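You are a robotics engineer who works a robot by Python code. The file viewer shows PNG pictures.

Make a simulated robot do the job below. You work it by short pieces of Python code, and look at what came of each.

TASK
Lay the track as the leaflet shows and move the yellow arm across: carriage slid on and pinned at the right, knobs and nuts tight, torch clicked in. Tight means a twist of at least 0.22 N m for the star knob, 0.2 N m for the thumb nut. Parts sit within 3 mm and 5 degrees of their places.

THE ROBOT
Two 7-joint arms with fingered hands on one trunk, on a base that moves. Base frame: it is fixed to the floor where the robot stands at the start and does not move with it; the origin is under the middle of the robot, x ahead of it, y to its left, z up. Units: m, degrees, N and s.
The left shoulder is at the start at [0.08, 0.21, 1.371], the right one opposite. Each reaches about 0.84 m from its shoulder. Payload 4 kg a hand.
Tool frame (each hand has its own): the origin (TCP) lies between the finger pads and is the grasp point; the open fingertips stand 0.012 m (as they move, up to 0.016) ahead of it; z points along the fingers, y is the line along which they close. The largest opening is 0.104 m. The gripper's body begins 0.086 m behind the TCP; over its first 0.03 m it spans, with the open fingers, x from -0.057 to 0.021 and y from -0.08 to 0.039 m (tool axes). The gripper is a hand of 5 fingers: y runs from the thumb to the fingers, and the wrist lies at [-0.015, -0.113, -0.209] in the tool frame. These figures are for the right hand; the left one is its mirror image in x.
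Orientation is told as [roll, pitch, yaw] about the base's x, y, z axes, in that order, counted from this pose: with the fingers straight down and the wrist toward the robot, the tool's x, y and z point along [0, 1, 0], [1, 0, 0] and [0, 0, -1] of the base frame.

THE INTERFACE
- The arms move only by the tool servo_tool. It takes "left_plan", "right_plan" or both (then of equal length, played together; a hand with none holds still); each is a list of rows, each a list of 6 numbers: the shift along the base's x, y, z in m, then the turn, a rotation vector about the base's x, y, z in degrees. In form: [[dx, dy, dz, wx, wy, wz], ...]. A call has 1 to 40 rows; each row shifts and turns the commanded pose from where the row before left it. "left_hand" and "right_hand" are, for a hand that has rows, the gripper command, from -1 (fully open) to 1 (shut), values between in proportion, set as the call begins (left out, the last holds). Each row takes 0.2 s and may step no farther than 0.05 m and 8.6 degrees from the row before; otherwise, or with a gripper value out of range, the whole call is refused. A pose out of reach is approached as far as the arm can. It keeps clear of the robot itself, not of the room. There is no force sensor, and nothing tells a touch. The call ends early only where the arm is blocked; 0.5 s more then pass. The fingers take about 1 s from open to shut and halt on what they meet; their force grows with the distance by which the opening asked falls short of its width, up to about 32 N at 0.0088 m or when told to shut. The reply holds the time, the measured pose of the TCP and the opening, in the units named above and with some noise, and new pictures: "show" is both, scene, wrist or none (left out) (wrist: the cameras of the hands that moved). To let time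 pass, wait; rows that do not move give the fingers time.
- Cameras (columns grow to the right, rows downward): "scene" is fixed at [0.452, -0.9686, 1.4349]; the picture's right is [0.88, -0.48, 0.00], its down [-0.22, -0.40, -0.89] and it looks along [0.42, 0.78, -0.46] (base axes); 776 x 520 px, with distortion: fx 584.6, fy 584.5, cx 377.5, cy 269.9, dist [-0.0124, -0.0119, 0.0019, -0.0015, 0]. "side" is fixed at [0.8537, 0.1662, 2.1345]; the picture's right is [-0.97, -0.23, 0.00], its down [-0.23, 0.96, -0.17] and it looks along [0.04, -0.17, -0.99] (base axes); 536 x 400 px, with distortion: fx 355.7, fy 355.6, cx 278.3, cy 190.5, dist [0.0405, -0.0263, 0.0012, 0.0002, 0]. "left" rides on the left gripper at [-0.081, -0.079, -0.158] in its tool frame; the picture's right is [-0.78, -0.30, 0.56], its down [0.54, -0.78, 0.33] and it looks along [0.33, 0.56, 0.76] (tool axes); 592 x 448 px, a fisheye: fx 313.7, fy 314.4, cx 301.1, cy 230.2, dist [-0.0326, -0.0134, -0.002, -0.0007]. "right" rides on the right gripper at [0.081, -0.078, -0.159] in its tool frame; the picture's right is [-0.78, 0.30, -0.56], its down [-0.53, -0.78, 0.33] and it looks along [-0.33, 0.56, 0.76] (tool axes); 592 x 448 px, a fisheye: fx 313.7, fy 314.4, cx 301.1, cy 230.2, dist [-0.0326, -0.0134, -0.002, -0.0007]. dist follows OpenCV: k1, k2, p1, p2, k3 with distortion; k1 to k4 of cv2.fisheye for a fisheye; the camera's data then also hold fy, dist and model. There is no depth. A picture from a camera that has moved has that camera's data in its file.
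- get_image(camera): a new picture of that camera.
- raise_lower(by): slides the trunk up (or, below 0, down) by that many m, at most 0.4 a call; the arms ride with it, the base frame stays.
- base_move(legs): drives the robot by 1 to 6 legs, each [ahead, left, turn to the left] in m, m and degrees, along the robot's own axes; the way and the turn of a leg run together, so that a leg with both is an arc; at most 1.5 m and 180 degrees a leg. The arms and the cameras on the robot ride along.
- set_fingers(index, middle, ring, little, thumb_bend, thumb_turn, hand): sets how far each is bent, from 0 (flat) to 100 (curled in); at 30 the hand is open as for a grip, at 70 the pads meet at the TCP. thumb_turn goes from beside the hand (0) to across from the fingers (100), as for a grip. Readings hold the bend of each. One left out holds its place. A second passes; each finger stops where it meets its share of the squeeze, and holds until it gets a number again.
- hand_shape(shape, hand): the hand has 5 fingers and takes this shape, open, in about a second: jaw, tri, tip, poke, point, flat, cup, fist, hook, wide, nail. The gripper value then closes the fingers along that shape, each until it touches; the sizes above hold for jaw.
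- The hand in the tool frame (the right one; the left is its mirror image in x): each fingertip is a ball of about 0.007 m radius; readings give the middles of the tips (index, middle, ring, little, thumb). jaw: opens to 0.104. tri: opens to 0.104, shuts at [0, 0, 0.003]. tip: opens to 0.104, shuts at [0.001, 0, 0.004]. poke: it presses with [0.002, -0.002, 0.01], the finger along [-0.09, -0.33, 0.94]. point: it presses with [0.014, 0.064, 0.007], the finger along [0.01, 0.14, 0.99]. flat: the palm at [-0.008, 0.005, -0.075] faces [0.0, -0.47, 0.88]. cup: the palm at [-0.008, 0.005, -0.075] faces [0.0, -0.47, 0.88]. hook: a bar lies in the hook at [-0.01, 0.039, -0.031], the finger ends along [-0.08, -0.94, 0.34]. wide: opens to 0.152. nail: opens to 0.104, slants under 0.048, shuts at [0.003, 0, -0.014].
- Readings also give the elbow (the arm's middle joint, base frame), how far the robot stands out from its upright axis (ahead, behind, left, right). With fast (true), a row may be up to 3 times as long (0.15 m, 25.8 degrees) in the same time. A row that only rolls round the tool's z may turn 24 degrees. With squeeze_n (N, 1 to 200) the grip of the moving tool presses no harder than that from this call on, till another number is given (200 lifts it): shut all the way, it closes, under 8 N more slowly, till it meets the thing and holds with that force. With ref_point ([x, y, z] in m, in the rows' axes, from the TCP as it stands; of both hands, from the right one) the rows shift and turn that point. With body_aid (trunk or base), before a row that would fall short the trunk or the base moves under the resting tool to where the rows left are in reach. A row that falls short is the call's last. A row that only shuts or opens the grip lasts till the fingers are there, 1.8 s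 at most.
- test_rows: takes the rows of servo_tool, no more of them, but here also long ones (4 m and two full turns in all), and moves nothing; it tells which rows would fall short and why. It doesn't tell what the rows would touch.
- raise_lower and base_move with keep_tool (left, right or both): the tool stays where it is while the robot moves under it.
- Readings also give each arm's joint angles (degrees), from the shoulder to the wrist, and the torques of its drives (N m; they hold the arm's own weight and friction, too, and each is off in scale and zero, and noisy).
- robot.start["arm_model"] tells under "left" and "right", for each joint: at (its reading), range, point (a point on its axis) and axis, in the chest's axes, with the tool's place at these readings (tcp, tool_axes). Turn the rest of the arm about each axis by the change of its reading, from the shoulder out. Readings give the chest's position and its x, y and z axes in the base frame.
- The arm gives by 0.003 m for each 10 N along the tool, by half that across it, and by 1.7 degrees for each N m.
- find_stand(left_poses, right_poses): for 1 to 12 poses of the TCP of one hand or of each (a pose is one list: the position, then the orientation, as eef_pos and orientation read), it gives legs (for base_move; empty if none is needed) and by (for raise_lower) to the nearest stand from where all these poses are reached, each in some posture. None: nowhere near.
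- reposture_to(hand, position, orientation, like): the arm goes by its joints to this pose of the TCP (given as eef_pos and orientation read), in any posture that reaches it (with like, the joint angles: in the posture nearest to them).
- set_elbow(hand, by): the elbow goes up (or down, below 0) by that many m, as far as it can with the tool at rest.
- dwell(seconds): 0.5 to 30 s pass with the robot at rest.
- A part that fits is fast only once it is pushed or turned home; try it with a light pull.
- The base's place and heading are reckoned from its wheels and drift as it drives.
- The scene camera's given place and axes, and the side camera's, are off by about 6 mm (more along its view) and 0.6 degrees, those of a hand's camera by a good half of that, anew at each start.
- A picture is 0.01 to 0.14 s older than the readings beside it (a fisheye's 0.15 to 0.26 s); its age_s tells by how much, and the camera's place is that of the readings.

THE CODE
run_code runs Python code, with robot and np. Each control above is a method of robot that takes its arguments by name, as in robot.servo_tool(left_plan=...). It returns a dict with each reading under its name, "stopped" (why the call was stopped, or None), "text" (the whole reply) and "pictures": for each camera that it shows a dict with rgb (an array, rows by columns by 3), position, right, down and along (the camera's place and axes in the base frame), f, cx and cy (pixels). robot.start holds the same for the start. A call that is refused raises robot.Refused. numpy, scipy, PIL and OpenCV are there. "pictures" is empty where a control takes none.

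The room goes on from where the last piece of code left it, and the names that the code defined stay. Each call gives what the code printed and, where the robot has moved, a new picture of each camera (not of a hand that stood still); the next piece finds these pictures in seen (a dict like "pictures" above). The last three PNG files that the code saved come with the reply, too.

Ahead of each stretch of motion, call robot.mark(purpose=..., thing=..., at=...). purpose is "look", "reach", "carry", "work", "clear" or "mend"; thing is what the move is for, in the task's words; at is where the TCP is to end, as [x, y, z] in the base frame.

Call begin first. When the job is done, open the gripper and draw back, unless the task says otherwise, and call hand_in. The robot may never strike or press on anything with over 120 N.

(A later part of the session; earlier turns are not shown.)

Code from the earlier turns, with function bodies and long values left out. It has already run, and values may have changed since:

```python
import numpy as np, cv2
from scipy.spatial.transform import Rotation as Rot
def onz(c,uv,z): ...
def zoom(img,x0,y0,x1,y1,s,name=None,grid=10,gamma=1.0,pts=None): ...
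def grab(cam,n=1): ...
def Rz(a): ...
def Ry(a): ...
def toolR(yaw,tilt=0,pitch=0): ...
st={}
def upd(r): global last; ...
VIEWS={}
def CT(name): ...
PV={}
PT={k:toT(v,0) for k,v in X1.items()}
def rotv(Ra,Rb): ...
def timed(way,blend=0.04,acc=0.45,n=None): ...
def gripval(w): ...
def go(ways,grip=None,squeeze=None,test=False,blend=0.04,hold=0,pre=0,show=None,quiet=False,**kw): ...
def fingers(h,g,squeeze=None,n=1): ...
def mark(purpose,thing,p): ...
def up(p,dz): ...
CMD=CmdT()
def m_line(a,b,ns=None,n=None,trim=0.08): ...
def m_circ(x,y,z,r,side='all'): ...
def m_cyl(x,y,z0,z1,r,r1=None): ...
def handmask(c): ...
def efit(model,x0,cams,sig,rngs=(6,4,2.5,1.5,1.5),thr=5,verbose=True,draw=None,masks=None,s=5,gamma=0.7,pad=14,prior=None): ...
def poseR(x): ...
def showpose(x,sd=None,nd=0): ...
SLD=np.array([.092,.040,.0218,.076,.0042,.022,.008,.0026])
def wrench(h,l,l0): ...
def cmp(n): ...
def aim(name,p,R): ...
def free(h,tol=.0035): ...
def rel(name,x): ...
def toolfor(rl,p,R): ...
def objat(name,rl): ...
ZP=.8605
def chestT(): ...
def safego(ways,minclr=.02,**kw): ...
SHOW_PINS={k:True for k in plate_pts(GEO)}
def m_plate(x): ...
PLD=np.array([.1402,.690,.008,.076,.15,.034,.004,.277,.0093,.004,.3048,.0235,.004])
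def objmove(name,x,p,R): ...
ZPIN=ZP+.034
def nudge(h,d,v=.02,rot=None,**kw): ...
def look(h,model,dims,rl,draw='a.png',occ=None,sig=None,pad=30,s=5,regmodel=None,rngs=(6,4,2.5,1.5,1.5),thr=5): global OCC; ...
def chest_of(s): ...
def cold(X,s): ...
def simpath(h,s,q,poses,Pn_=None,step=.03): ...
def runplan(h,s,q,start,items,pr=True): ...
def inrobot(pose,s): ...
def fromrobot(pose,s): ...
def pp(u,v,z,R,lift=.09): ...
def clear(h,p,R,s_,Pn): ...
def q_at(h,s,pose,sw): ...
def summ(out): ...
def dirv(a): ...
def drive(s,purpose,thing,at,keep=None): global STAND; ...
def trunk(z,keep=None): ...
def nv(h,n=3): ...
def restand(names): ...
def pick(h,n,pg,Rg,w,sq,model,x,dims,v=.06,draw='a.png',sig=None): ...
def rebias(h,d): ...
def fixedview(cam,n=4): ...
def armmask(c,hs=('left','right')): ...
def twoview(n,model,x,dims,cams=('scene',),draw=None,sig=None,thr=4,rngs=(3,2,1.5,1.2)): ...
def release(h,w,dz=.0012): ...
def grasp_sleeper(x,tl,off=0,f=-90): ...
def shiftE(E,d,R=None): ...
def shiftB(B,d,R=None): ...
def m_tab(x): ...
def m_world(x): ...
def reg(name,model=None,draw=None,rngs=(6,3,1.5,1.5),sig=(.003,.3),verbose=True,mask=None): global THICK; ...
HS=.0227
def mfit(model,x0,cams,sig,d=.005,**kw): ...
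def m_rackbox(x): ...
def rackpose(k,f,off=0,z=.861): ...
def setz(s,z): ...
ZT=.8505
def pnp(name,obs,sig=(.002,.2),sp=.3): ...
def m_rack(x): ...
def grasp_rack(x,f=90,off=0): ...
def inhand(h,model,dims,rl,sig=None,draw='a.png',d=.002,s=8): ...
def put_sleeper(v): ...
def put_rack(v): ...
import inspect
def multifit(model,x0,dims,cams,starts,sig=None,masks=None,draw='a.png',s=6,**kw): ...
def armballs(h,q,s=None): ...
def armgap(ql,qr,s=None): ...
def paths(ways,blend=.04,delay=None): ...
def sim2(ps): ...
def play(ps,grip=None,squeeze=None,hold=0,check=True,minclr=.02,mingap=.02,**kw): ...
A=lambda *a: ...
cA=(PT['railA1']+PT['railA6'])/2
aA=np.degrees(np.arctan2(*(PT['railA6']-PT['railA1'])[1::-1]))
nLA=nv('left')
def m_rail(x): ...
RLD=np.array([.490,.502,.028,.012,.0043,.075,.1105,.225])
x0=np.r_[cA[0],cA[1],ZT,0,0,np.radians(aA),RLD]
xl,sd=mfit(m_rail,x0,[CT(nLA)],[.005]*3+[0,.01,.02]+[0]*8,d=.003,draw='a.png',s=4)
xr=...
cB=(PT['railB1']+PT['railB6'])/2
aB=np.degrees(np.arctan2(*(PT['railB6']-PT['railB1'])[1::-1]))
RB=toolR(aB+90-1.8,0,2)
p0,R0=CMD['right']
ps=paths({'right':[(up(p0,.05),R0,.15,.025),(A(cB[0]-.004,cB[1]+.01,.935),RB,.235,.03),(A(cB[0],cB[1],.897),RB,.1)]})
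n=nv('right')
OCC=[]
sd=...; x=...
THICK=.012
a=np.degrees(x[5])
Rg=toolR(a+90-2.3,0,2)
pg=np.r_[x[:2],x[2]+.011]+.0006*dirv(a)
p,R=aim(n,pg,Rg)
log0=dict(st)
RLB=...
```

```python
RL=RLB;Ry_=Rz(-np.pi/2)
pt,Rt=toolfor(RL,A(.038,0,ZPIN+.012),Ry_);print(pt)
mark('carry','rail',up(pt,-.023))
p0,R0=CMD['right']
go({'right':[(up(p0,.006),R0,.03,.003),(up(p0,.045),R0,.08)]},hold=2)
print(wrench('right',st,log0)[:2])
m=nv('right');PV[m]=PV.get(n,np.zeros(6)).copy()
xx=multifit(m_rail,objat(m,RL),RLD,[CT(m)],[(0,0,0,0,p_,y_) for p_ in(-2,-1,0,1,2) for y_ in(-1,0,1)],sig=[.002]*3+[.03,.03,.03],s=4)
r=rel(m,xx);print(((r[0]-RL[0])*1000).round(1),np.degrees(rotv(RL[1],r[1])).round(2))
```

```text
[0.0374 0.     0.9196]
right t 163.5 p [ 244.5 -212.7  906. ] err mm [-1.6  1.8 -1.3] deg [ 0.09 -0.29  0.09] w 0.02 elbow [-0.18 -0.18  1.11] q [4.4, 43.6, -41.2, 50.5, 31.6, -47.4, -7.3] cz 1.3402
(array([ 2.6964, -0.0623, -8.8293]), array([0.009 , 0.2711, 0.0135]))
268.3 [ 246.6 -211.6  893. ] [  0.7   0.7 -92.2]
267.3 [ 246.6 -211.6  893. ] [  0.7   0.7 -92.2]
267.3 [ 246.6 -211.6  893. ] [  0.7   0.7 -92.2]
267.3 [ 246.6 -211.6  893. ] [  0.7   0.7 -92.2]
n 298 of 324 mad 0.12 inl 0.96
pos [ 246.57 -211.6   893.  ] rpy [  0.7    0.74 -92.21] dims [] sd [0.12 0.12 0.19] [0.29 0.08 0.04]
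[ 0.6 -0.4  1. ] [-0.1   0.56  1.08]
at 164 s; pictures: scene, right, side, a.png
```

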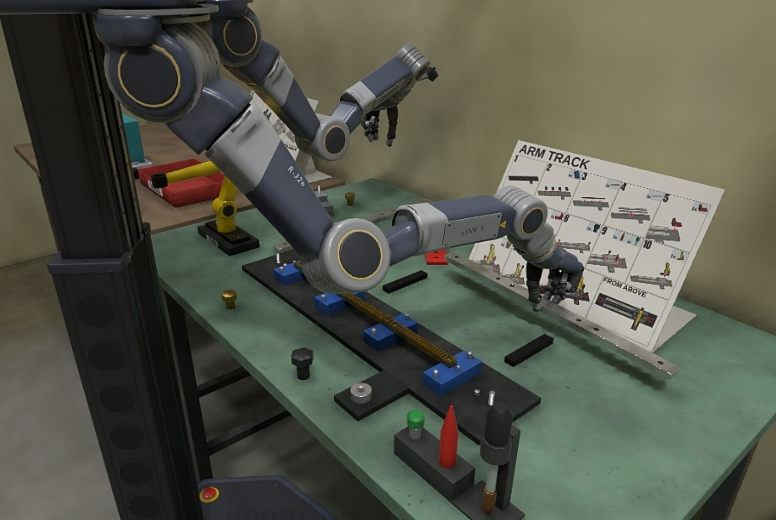

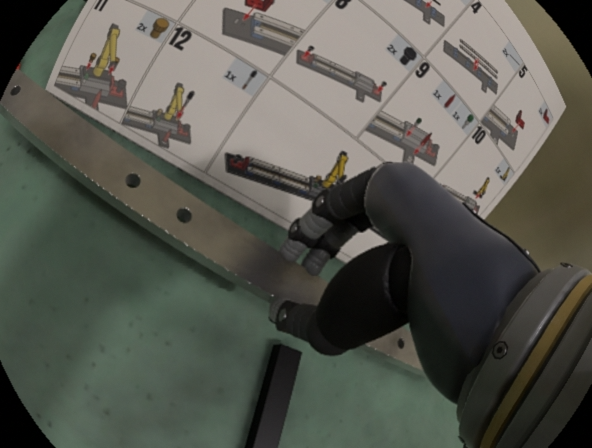

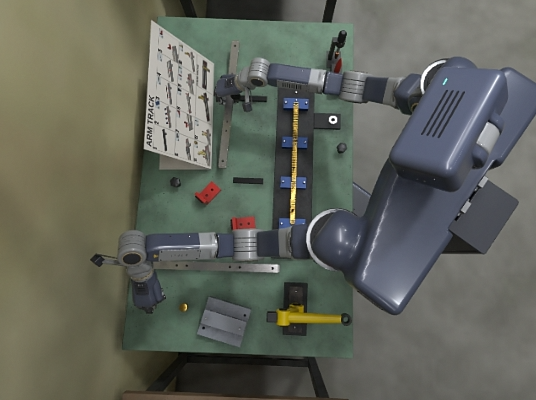

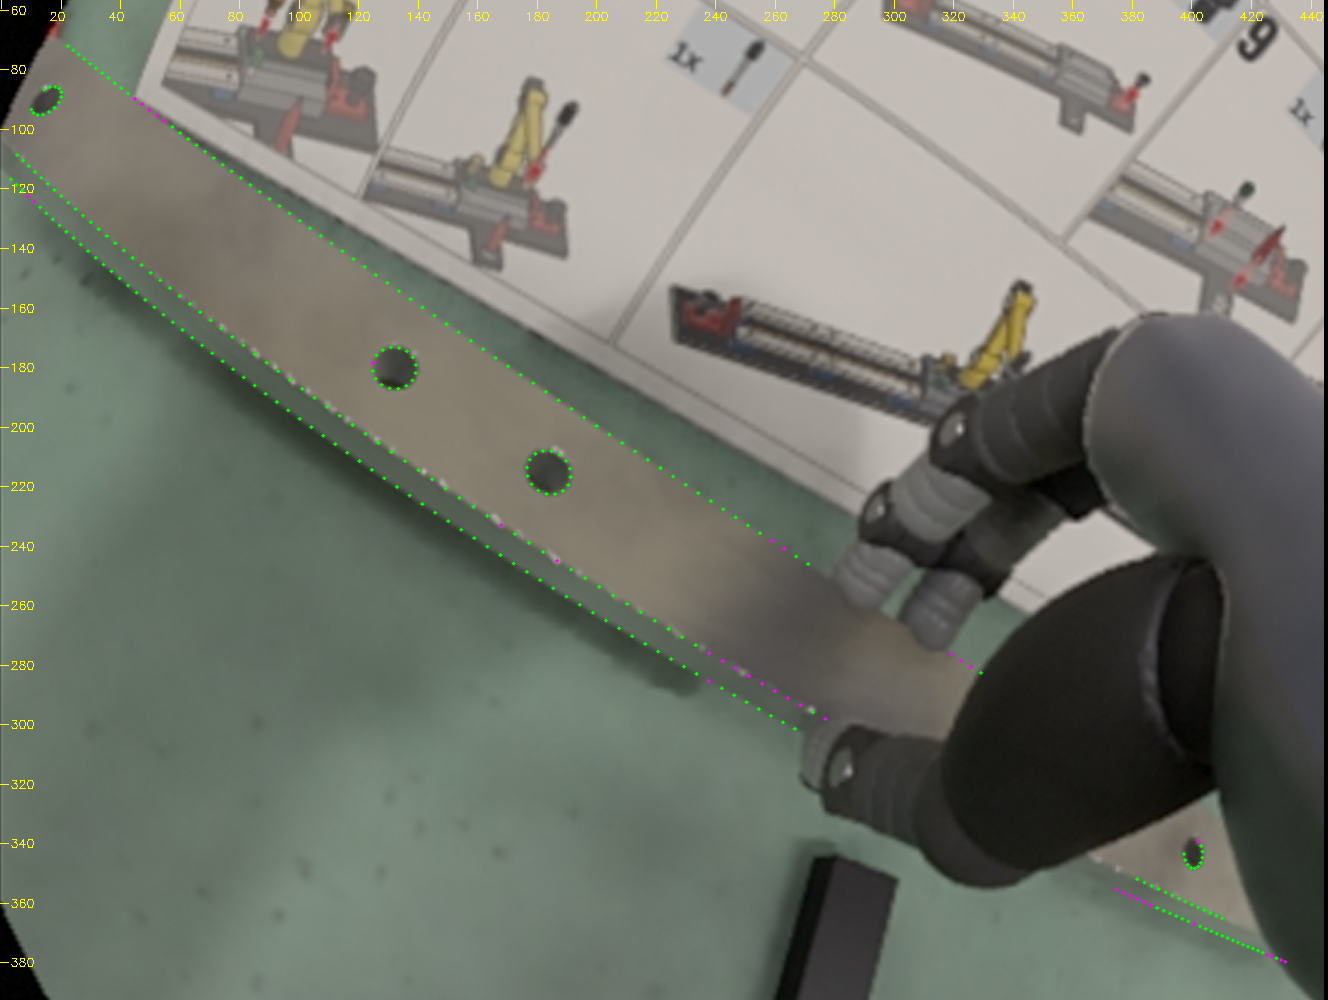

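```python
r1=r
upd(robot.dwell(seconds=1.0));print(st['t'],st['right_width'],st['right_fingertips'],st['right_bend'])
m=nv('right');PV[m]=PV.get(n,np.zeros(6)).copy()
xx=multifit(m_rail,objat(m,r1),RLD,[CT(m)],[(0,0,0,0,p_,y_) for p_ in(-1,0,1) for y_ in(-1,0,1)],sig=[.002]*3+[.03,.03,.03],s=4,draw=None)
r=rel(m,xx);print(((r[0]-r1[0])*1000).round(2),np.degrees(rotv(r1[1],r[1])).round(2))
zoom(grab('scene',4)['rgb'],510,270,600,340,12,'a.png',10,.7)
```

```text
164.5 0.02 [[0.0097, 0.017, 0.0039], [-0.0089, 0.0168, 0.0046], [-0.0258, -0.0036, -0.0658], [-0.0372, -0.005, -0.0709], [-0.0004, -0.0202, 0.0036]] [63.0, 62.0, 100.0, 100.0, 60.0, 100.0]
271.3 [ 246.8 -211.5  893. ] [  0.7   0.5 -92.1]
271.3 [ 246.8 -211.5  893. ] [  0.7   0.5 -92.1]
271.3 [ 246.8 -211.5  893. ] [  0.7   0.5 -92.1]
271.3 [ 246.8 -211.5  893. ] [  0.7   0.5 -92.1]
n 300 of 327 mad 0.11 inl 0.97
pos [ 246.82 -211.54  893.02] rpy [  0.75   0.49 -92.14] dims [] sd [0.12 0.11 0.19] [0.28 0.07 0.04]
[0.01 0.02 0.04] [-0.03 -0.22 -0.06]
at 165 s; pictures: scene, side, a.png
```

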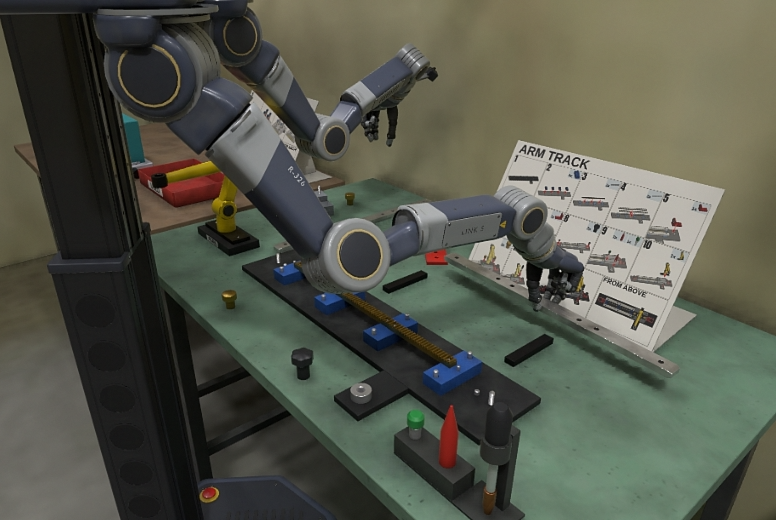

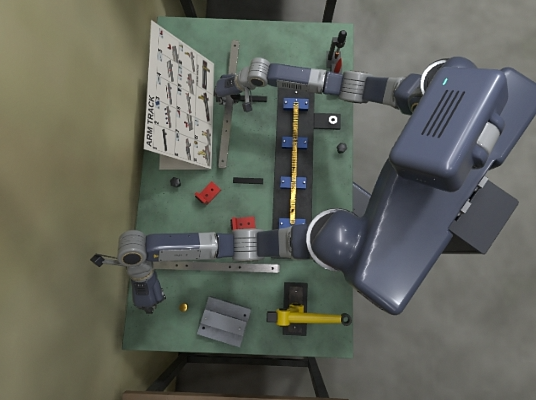

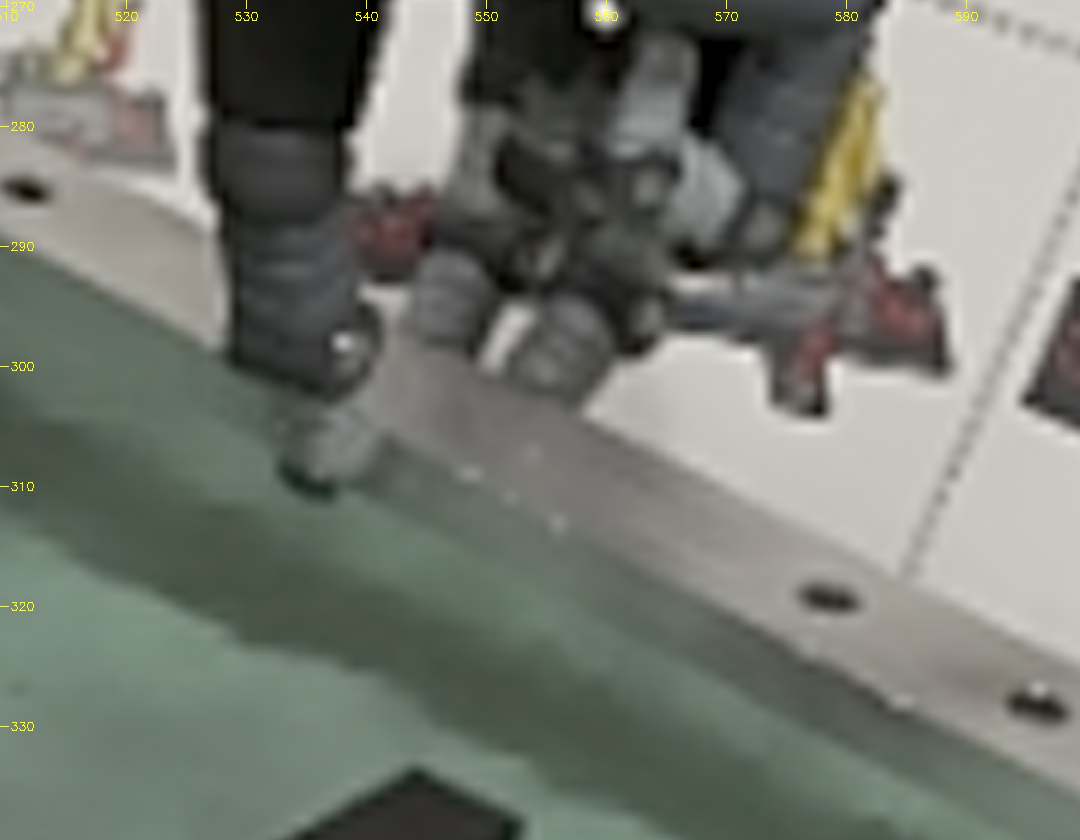

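```python
RL=r
Rrail=lambda pit,yaw=0:Rz(np.radians(-90+yaw))@Ry(np.radians(pit))
pt,Rt=toolfor(RL,A(.038,0,ZPIN+.010),Rrail(-.4));print(pt)
p0,R0=CMD['right']
ps={'right':timed([CMD['right'],(p0+[-.02,.02,.028],R0,.1,.02),(up(pt,.016),Rt,.16,.014),(pt,Rt,.05)],acc=.25)}
play(ps,hold=5)
RLO=[(-.252,.252,-.015,.015,0,.013)]
def lookrail(h,draw='a.png',starts=None):
    global OCC,THICK
    n=nv(h);x0=objat(n,RL);OCC=[(x0[:3],poseR(x0),[np.array(b)+np.tile([-.003,.003],3) for b in RLO])]
    reg(n,draw='r.png' if draw else None);THICK=.012
    st_=starts or [(0,0,0,0,p_,y_) for p_ in(-1,0,1) for y_ in(-.7,0,.7)]
    x=multifit(m_rail,objat(n,RL),RLD,[CT(n)],st_,sig=[.002]*3+[.02,.03,.03],draw=None)
    cs=fixedview('scene')
    x2,sd=efit(m_rail,x,[CT(n),cs],[.002]*3+[.02,.03,.03]+[0]*8,rngs=(2.5,1.5,1.2),masks=[handmask(CT(n)),armmask(cs)],draw=draw,s=4,thr=4);showpose(x2[:6],sd)
    r=rel(n,x2);print(' slip',((r[0]-RL[0])*1000).round(2),np.degrees(rotv(RL[1],r[1])).round(2),'torq',st[h+'_joint torques'])
    for xx in(x,x2): print(' holes',[((xx[:3]+poseR(xx)@[hx,0,0]-[np.sign(xx[0])*.038,-hx,ZPIN])*1000).round(1).tolist() for hx in(-.225,-.075,.075,.225)])
    return n,x2
n,x2=lookrail('right')
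```

```text
[ 0.0377 -0.0004  0.9186]
 sim: min clr 0.072 at row 0 elbow [-0.18 -0.18  1.11] | min margin 38 at 10 [ 13.  -6. -52. 109.  -8. -67.   4.] | max err 0.0001 | end [ 13.  -9. -51. 107. -10. -63.   3.] [-0.37 -0.01  1.05]
 rows 13 arm gap 0.181 at 10 (np.int64(1), np.int64(5)) end 0.185
right t 168.3 p [ 37.1  -0.6 918.6] err mm [-0.7 -0.2 -0. ] deg [ 0.28  0.03 -0.06] w 0.0194 elbow [-0.38 -0.01  1.05] q [12.1, -9.6, -50.2, 107.4, -9.8, -62.6, 2.7] cz 1.3406
n 185 of 185 mad 0.11 inl 0.98
R59 [ 37.1   1.  917.1] cmd [ 0.7 -1.4  1.5] [-0.36  0.28 -0.  ] cam [-1.9 -0.6  0.9] [-0.07  0.36 -0.07] read [ 0.  -1.6  1.5] [-0.08  0.31 -0.06]
286.6 [ 37.2   1.2 902.6] [  0.    0.2 -89.4]
286.0 [ 37.2   1.2 902.6] [ -0.    0.2 -89.4]
286.0 [ 37.2   1.2 902.6] [  0.    0.2 -89.4]
286.0 [ 37.2   1.2 902.6] [  0.    0.2 -89.4]
n 306 of 318 mad 0.12 inl 0.98
pos [ 37.21   1.24 902.63] rpy [ -0.02   0.16 -89.35] dims [] sd [0.11 0.12 0.21] [0.26 0.08 0.04]
n 654 of 681 mad 0.13 inl 0.91
pos [ 36.68   1.31 903.77] rpy [ -0.14  -0.14 -89.49] dims [] sd [0.1  0.11 0.13] [0.24 0.04 0.03]
 slip [-0.17 -0.7  -0.79] [ 0.42 -0.09 -0.52] torq [-0.7, 4.01, -0.94, 7.64, -0.14, 1.37, 0.08]
 holes [[-3.3, 1.2, 8.8], [-1.6, 1.2, 8.3], [0.1, 1.2, 7.9], [1.8, 1.3, 7.5]]
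 holes [[-3.3, 1.3, 8.7], [-2.0, 1.3, 9.1], [-0.6, 1.3, 9.5], [0.7, 1.3, 9.8]]
at 168 s; pictures: scene, right, side, r.png, a.png
```

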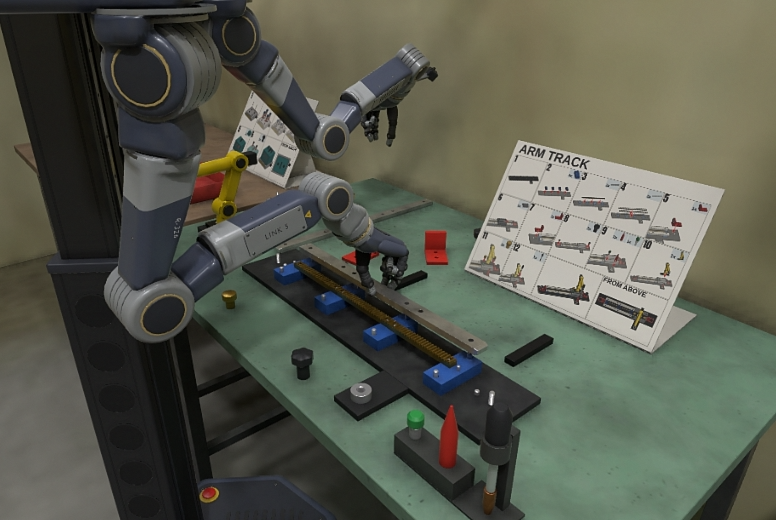

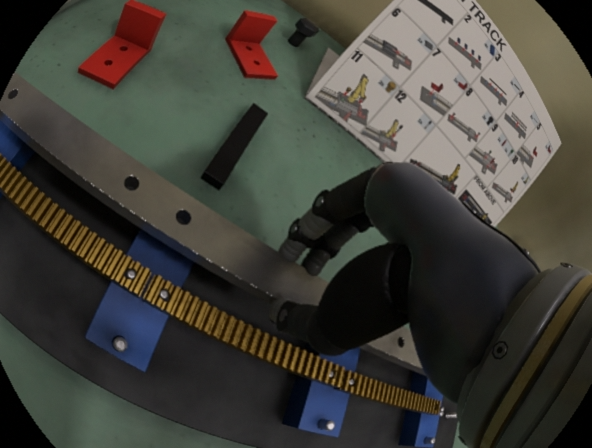

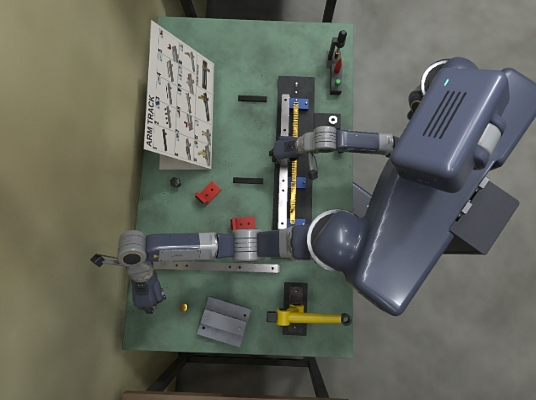

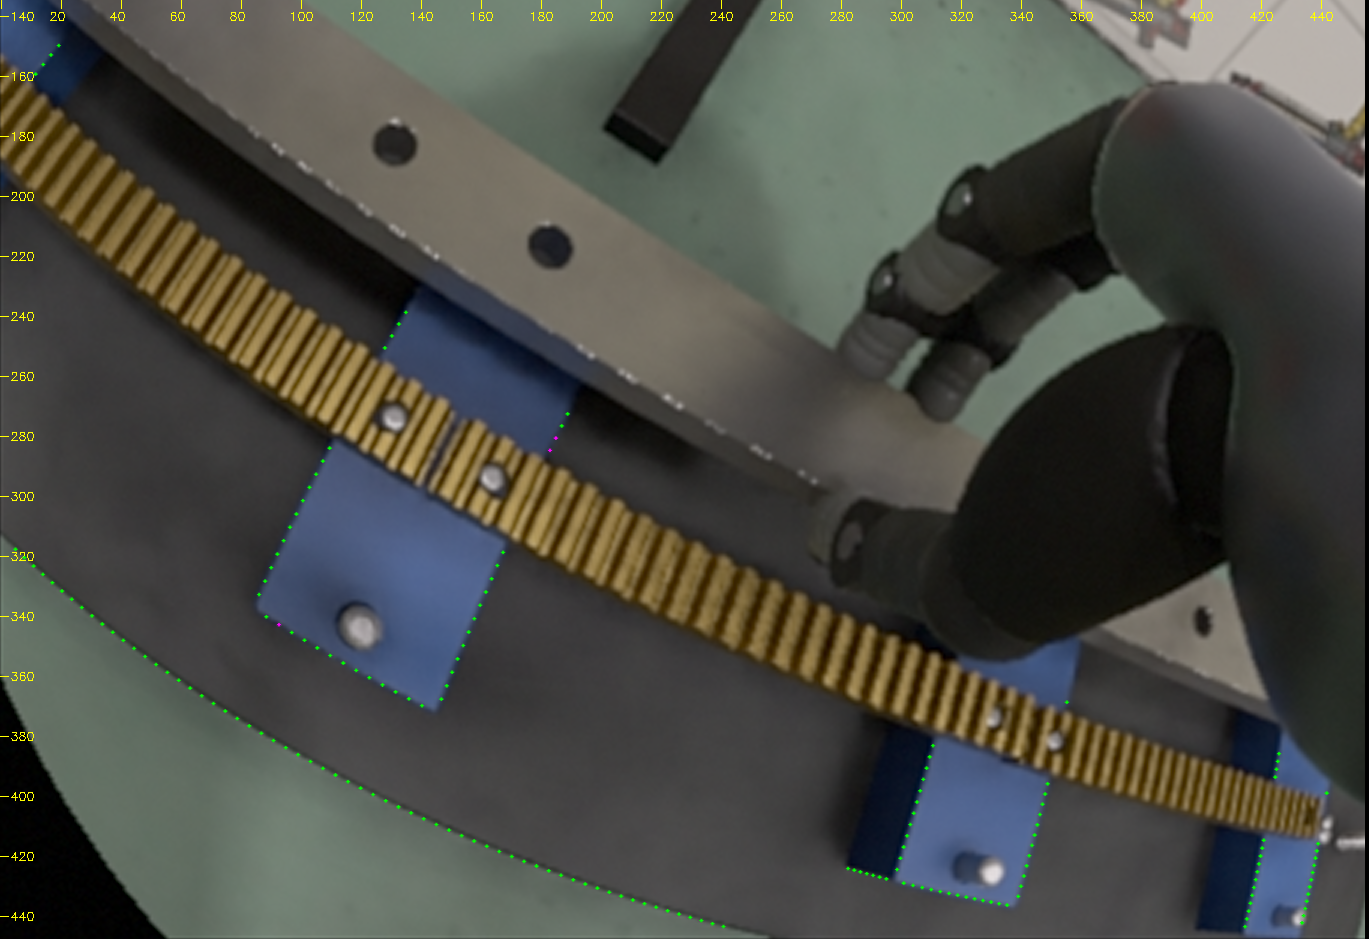

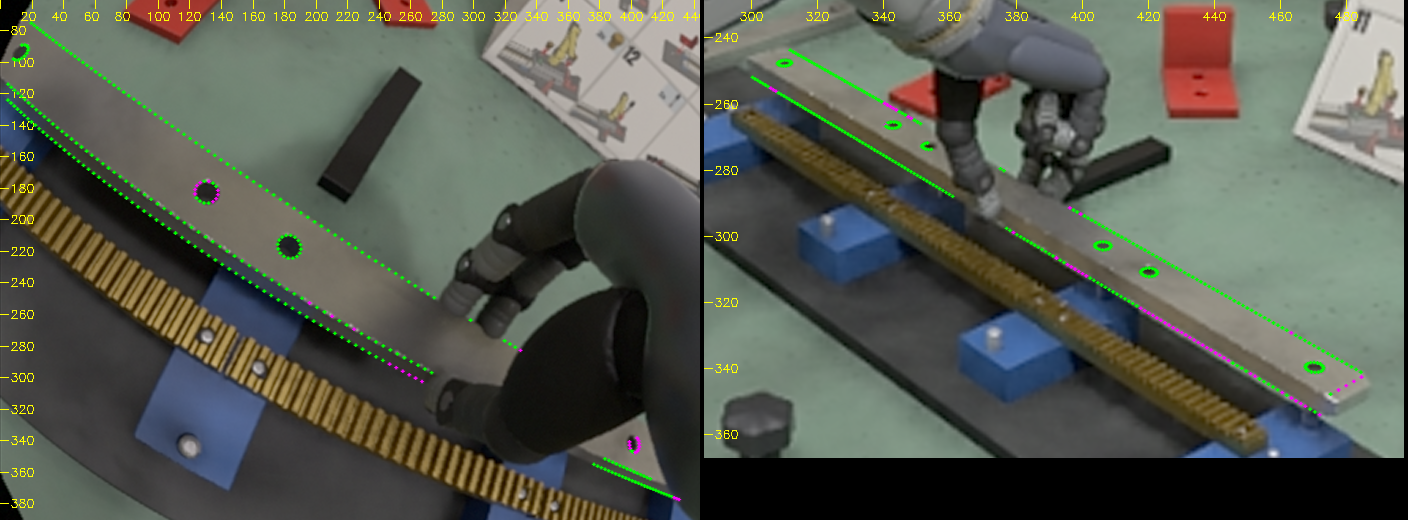

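```python
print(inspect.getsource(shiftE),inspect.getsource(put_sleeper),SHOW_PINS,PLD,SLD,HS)
zoom(VIEWS['R54']['rgb'],125,255,185,315,14,'a.png',10,.7)
zoom(VIEWS[n]['rgb'],95,315,155,375,14,'b.png',10,.7)
zoom(grab('scene',6)['rgb'],420,310,500,375,14,'c.png',10,.7)
```

```text
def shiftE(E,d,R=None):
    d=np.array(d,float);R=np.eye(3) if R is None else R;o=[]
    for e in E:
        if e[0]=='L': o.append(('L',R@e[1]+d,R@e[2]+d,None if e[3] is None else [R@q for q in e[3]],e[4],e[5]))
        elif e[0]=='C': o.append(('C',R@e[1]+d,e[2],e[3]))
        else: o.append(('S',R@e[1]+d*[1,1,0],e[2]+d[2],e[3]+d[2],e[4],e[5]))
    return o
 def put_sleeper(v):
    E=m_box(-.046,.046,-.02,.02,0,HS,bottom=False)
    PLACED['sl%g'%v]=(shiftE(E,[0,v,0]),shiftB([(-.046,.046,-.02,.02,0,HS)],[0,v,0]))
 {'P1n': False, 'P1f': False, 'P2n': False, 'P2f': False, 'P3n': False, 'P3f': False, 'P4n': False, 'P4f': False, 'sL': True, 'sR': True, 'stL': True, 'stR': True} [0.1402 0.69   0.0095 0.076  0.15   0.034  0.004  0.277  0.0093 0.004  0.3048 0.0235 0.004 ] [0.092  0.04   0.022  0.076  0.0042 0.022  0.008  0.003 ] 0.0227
at 168 s; pictures: a.png, b.png, c.png
```

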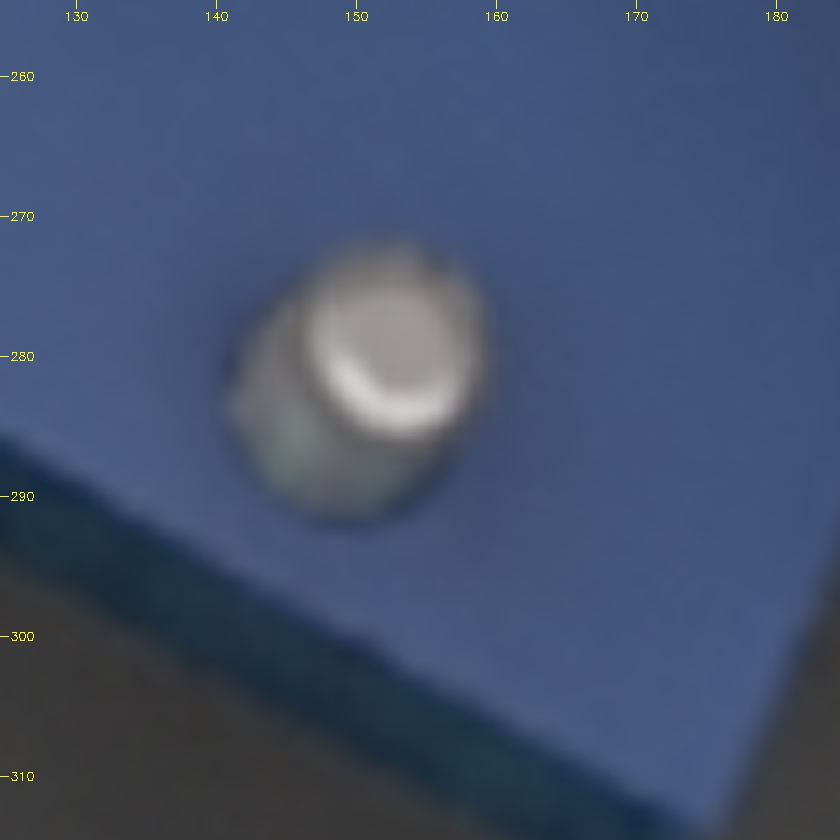

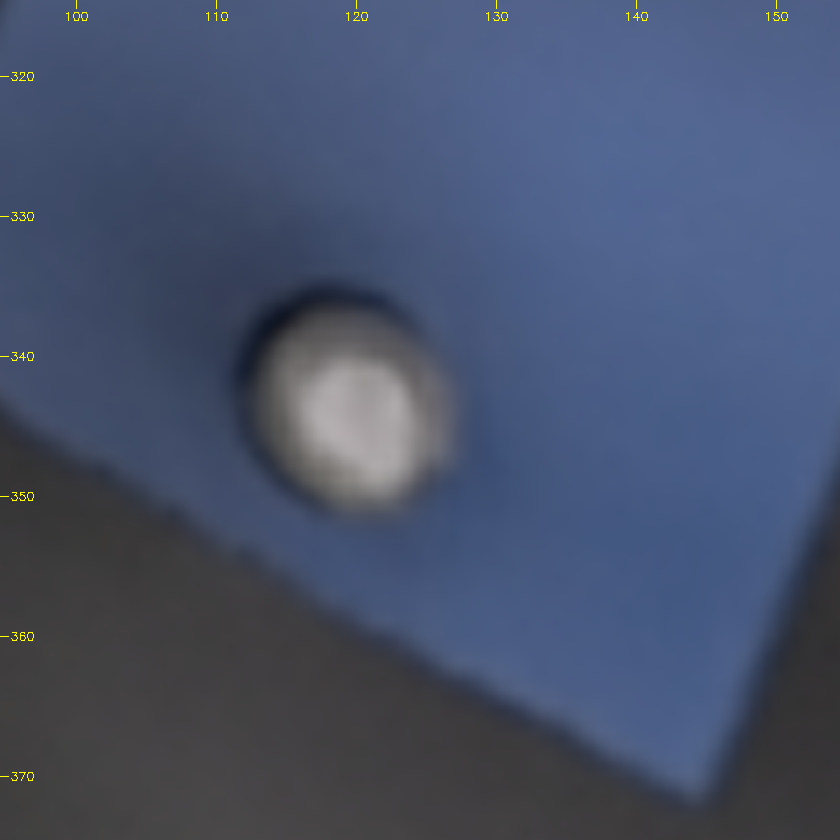

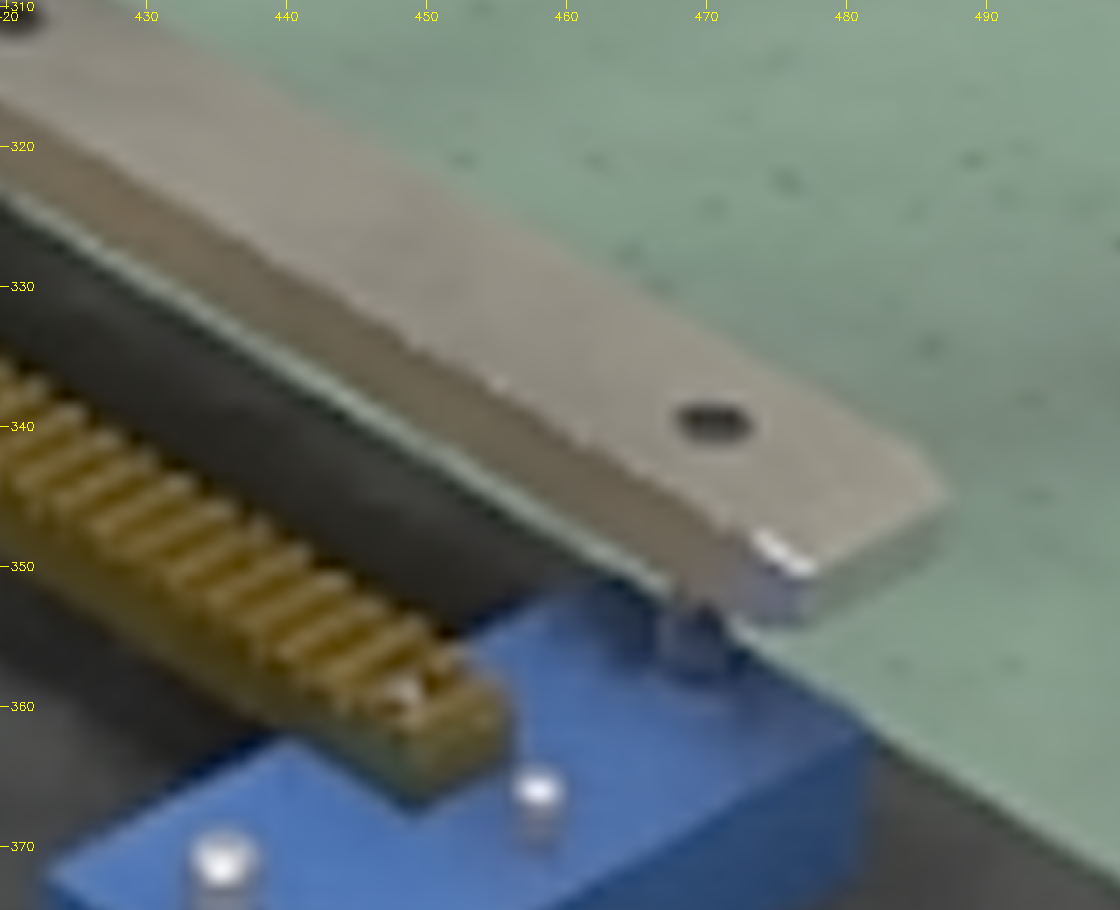

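```python
def m_pins(us,zt,r,g=.038,pt=.075):
    E=[]
    for u in us:
        for v in(-3,-1,1,3): E+=m_circ(u*g,v*pt,zt,r,'far')+m_cyl(u*g,v*pt,HS+.003,zt-.001,r)
    return E
def mp(x): return A(x[0],x[1],ZP),Rz(x[2]),m_pins((-1,1),x[3],x[4],x[5],x[6]),[]
for ks in(['L44','L45','L48'],['R52','R53','R54']):
    x,sd=efit(mp,[0,0,0,.032,.004,.038,.075],[CT(k) for k in ks],[.001,.001,0,.002,.001,.001,.0],rngs=(2,1.5,1.2),draw='a.png',s=6,thr=4);print((x*1000).round(2),(sd*1000).round(2))
```

```text
n 110 of 170 mad 0.25 inl 0.8
[-0.22  0.05  0.   32.13  3.78 38.32 75.  ] [0.11 0.1  0.   0.19 0.11 0.09 0.  ]
n 88 of 121 mad 0.35 inl 0.75
[-0.03  0.18  0.   33.31  3.57 38.05 75.  ] [0.15 0.1  0.   0.25 0.09 0.13 0.  ]
at 168 s; pictures: a.png
```

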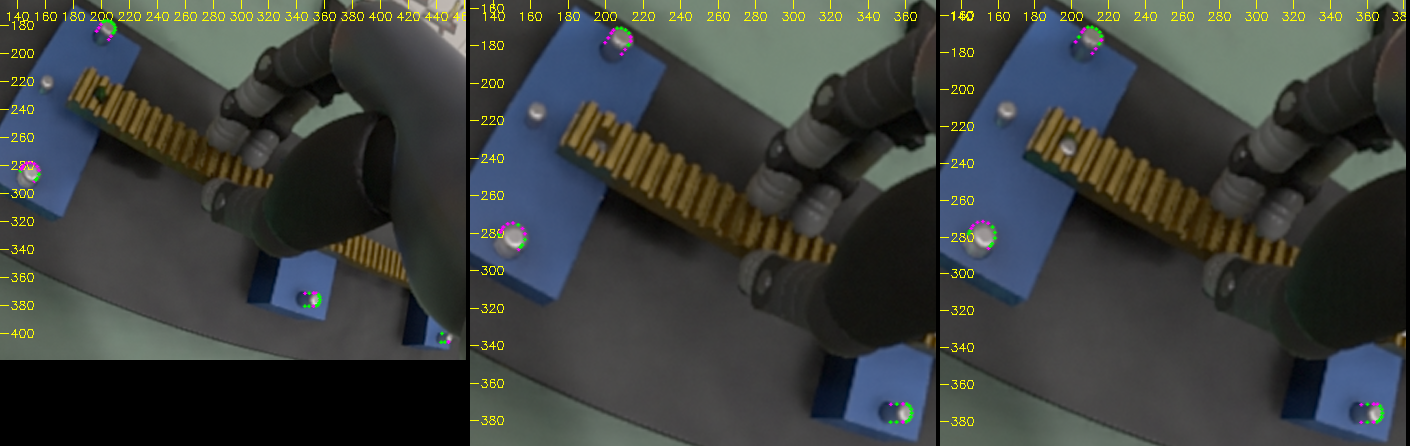

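```python
def m_stop(x):
    xa,xb,W,T,Tu,H,hr,hd=x[6:14];ex,ey,ez=np.eye(3);xi=xb-Tu;E=[]
    for s in(-1,1):
        y=s*W/2
        E+=[m_line([xa,y,0],[xb,y,0],[-ez,s*ey]),m_line([xa,y,T],[xi,y,T],[ez,s*ey]),m_line([xi,y,T],[xi,y,H],[-ex,s*ey]),m_line([xb,y,0],[xb,y,H],[ex,s*ey]),m_line([xi,y,H],[xb,y,H],[ez,s*ey],trim=.25),m_line([xa,y,0],[xa,y,T],[-ex,s*ey],trim=.25)]
        E+=m_circ(s*hd/2,0,T,hr)
    E+=[m_line([xa,-W/2,0],[xa,W/2,0],[-ez,-ex]),m_line([xa,-W/2,T],[xa,W/2,T],[ez,-ex]),m_line([xi,-W/2,H],[xi,W/2,H],[ez,-ex]),m_line([xb,-W/2,H],[xb,W/2,H],[ez,ex]),m_line([xb,-W/2,0],[xb,W/2,0],[-ez,ex])]
    return x[:3],poseR(x),E,[(xa,xb,-W/2,W/2,0,T),(xi,xb,-W/2,W/2,0,H)]
THICK=.007
SA=(PT['rA1']+PT['rA2'])/2;aSA=np.arctan2(*(PT['rA2']-PT['rA1'])[1::-1]);SB=(PT['rB1']+PT['rB2'])/2;aSB=np.arctan2(*(PT['rB2']-PT['rB1'])[1::-1])
c=CT('R54');
for nm,uv in dict(footcorner=[(219,112),(264,135)]).items(): print((onz(c,uv,ZT+.008)-SA)@Rz(aSA))
STD=np.array([-.035,.04,.05,.008,.008,.05,.0043,.028])
xa,sd=efit(m_stop,np.r_[SA[0],SA[1],ZT,0,0,aSA,STD],[CT(k) for k in('R52','R54','L48')],[.002,.002,0,0,0,.03,.005,.005,.004,.002,.003,.005,.001,0],rngs=(7,5,3,2,1.5),draw='a.png',s=6);showpose(xa,sd)
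xb,sd=efit(m_stop,np.r_[SB[0],SB[1],ZT,0,0,aSB,xa[6:]],[CT(k) for k in('R52','R54','L48')],[.002,.002,0,0,0,.03]+[.001]*7+[0],rngs=(5,3,2,1.5),draw='b.png',s=6);showpose(xb,sd)
```

```text
[[-0.0418  0.0241  0.0003]
 [-0.0404 -0.0222  0.0003]]
n 312 of 312 mad 0.08 inl 1.0
pos [168.69 228.99 850.5 ] rpy [0.   0.   8.45] dims [-36.19  38.66  47.27   6.87  10.19  50.78   4.06  28.  ] sd [0.3  0.06 0.  ] [0.   0.   0.16]
n 425 of 426 mad 0.19 inl 0.73
pos [302.73 119.9  850.5 ] rpy [ 0.    0.   49.74] dims [-35.66  38.31  47.2    6.76  10.49  51.48   4.05  28.  ] sd [0.26 0.18 0.  ] [0.   0.   0.31]
at 168 s; pictures: a.png, b.png
```

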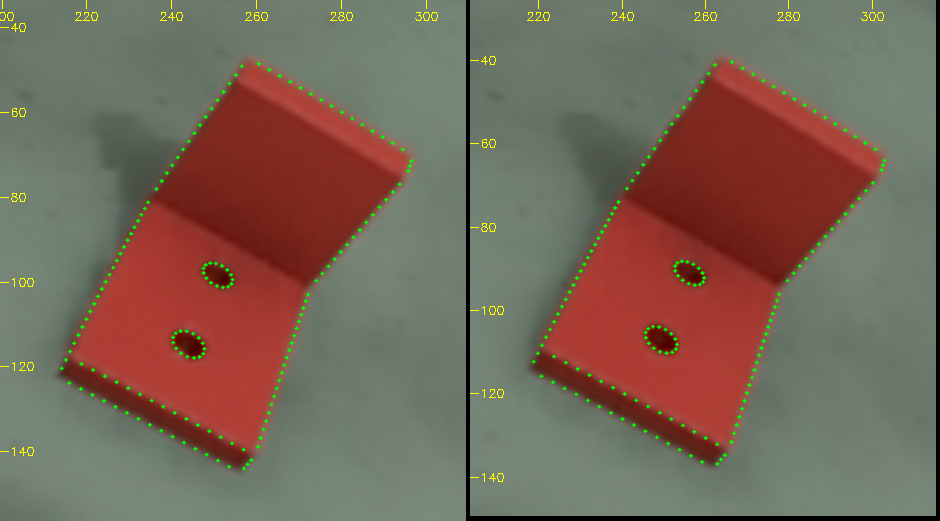

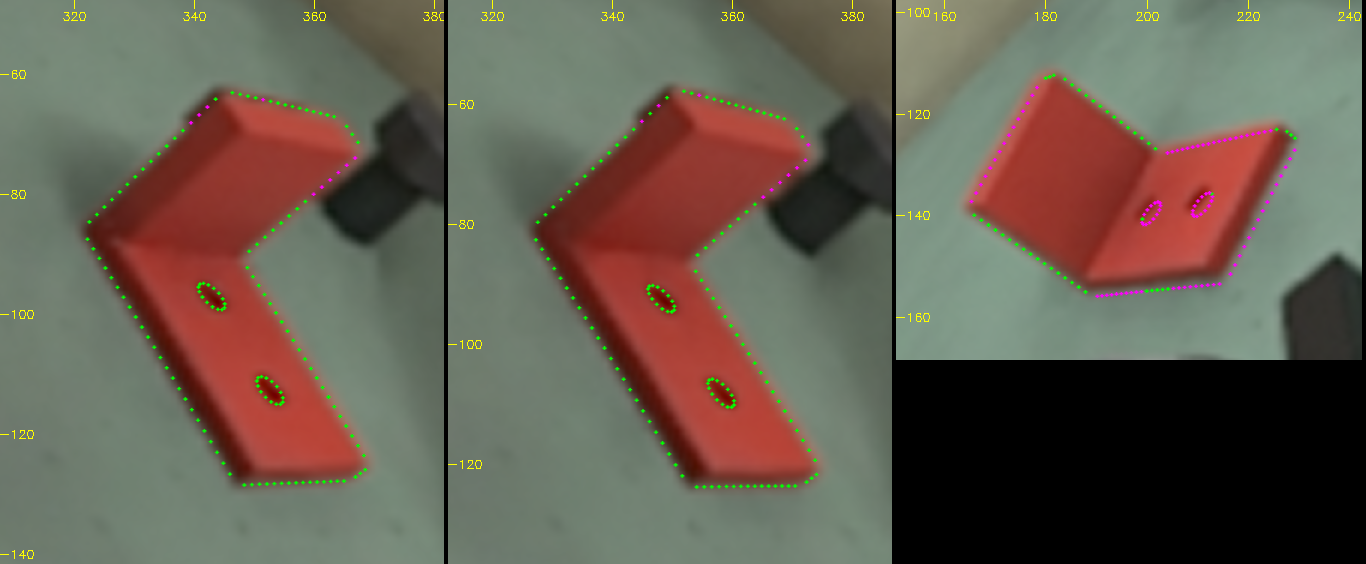

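```python
STD=xa[6:].copy();XSA=xa.copy();XSB=xb.copy();XSB[6:]=STD
O0=A(0,0,ZP)
def asworld(mo): return shiftE(mo[2],mo[0]-O0,mo[1])
LM={'pins':m_pins((-1,),.0325,.0038),'sA':asworld(m_stop(XSA))}
def joint(n,model,x,dims,occ,sig,cams=('scene',),draw='a.png',rngs=(2.5,1.5,1.2),s=4,thr=3.5,extra=()):
    global OCC,THICK
    OCC=[];THICK=.010;keep=dict(SHOW_PINS)
    for k in SHOW_PINS: SHOW_PINS[k]=False
    w=m_world(np.r_[O0,0,0,0,PLD]);SHOW_PINS.update(keep);EW=w[2]+sum(LM.values(),[])
    def mod(x):
        m=model(x);return O0,np.eye(3),EW+asworld(m),w[3],[(m[0],m[1],occ or m[3])]
    cs=[CT(k) for k in (n,)+tuple(extra)];fs=[fixedview(c) for c in cams]
    x2,sd=efit(mod,np.r_[x[:6],dims],cs+fs,list(sig)+[0]*len(dims),rngs=rngs,thr=thr,masks=[handmask(c) for c in cs]+[armmask(c) for c in fs],cadj=(.002,.2),draw=draw,s=s)
    for k,a in zip((n,)+tuple(extra),LASTADJ):
        pv=PV.get(k,np.zeros(6));PV[k]=np.r_[pv[:3]+a[:3],(Rot.from_rotvec(a[3:])*Rot.from_rotvec(pv[3:])).as_rotvec()]
    print(' adj',[(np.r_[a[:3]*1000,np.degrees(a[3:])]).round(2).tolist() for a in LASTADJ]);showpose(x2[:6],sd);return x2
def holes(xx): print(' holes',[((xx[:3]+poseR(xx)@[hx,0,0]-[np.sign(xx[0])*.038,-hx,ZPIN])*1000).round(1).tolist() for hx in(-.225,-.075,.075,.225)])
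import time;t0=time.time()
x3=joint(n,m_rail,x2,RLD,None,[.002]*3+[.02,.03,.03]);holes(x3);print(time.time()-t0)
```

```text
n 1715 of 1785 mad 0.11 inl 0.92
 adj [[0.2, 0.09, 0.09, -0.01, 0.05, -0.02], [0.63, 0.09, -1.39, 0.02, -0.03, 0.02]]
pos [ 36.91   1.35 903.41] rpy [ -0.11  -0.11 -89.49] dims [] sd [0.14 0.13 0.16] [0.25 0.05 0.04]
 holes [[-3.1, 1.3, 8.5], [-1.8, 1.3, 8.8], [-0.4, 1.4, 9.1], [0.9, 1.4, 9.3]]
6.712254524230957
at 168 s; pictures: a.png
```

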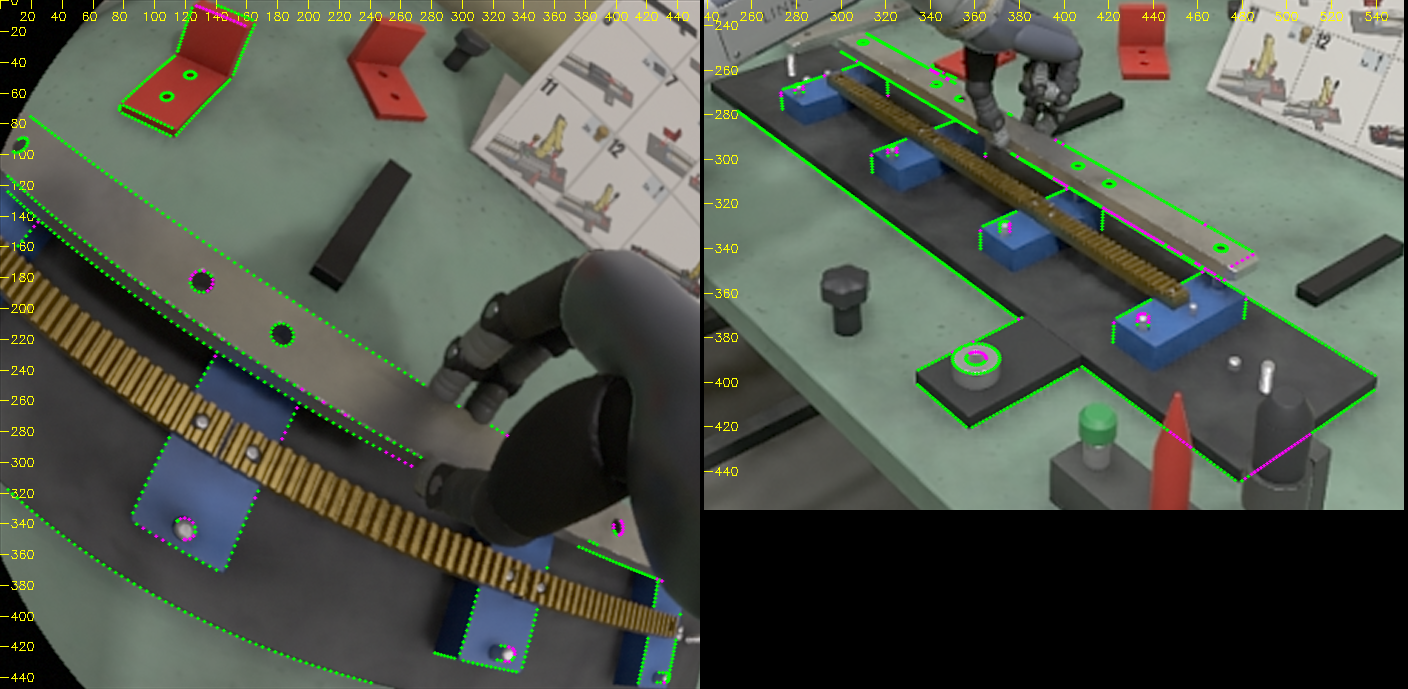

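```python
RLD[6]=.111
RL=rel(n,x3)
p,R=objmove(n,x3,A(.038,0,ZPIN+.004),Rrail(-.45))
go({'right':[(p,R,.015)]},hold=5)
def lookrail(h,draw='a.png',starts=None):
    global OCC,THICK
    n=nv(h);x0=objat(n,RL);OCC=[(x0[:3],poseR(x0),[np.array(b)+np.tile([-.003,.003],3) for b in RLO])]
    reg(n,verbose=False);THICK=.012
    st_=starts or [(0,0,0,0,p_,y_) for p_ in(-.7,0,.7) for y_ in(-.5,0,.5)]
    x=multifit(m_rail,objat(n,RL),RLD,[CT(n)],st_,sig=[.002]*3+[.02,.03,.03],draw=None);holes(x)
    x2=joint(n,m_rail,x,RLD,None,[.002]*3+[.02,.03,.03],draw=draw);holes(x2);cmp(n)
    r=rel(n,x2);print(' slip',((r[0]-RL[0])*1000).round(2),np.degrees(rotv(RL[1],r[1])).round(2),'torq',st[h+'_joint torques'])
    return n,x2
n,x2=lookrail('right')
```

```text
right t 169.8 p [ 37.6  -0.6 911.8] err mm [-1.2  1.  -1.9] deg [ 0.02  0.26 -0.06] w 0.0194 elbow [-0.37 -0.01  1.04] q [12.0, -9.5, -50.4, 106.4, -11.0, -61.8, 3.6] cz 1.3406
277.6 [ 38.   -0.3 896.9] [ -0.2  -0.5 -89.9]
277.6 [ 38.   -0.3 896.9] [ -0.2  -0.5 -89.9]
277.5 [ 38.   -0.3 896.9] [ -0.2  -0.5 -89.9]
277.5 [ 38.   -0.3 896.9] [ -0.2  -0.5 -89.9]
n 299 of 317 mad 0.11 inl 0.97
pos [ 38.02  -0.29 896.87] rpy [ -0.17  -0.5  -89.91] dims [] sd [0.12 0.12 0.21] [0.26 0.08 0.04]
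 holes [[-0.3, -0.3, 0.4], [-0.1, -0.3, 1.7], [0.1, -0.3, 3.0], [0.4, -0.3, 4.3]]
n 1569 of 1646 mad 0.09 inl 0.95
 adj [[0.39, -0.02, 0.26, 0.03, 0.1, -0.02], [1.51, 0.2, -0.94, 0.02, 0.04, 0.03]]
pos [ 37.89  -0.21 897.43] rpy [ -0.38  -0.57 -89.97] dims [] sd [0.13 0.13 0.16] [0.25 0.05 0.04]
 holes [[-0.2, -0.2, 0.7], [-0.2, -0.2, 2.2], [-0.1, -0.2, 3.7], [0.0, -0.2, 5.2]]
R60 [ 38.   -0.5 911.6] cmd [ 0.8 -1.2  2.1] [-0.1  -0.17  0.03] cam [-0.5 -1.5  2.1] [-0.13  0.18 -0.07] read [-0.4 -0.1  0.2] [-0.08  0.09 -0.04]
 slip [0.11 0.15 0.4 ] [-0.03  0.12 -0.03] torq [-0.69, 3.8, -0.98, 7.63, -0.17, 1.4, 0.06]
at 170 s; pictures: scene, right, side, a.png
```

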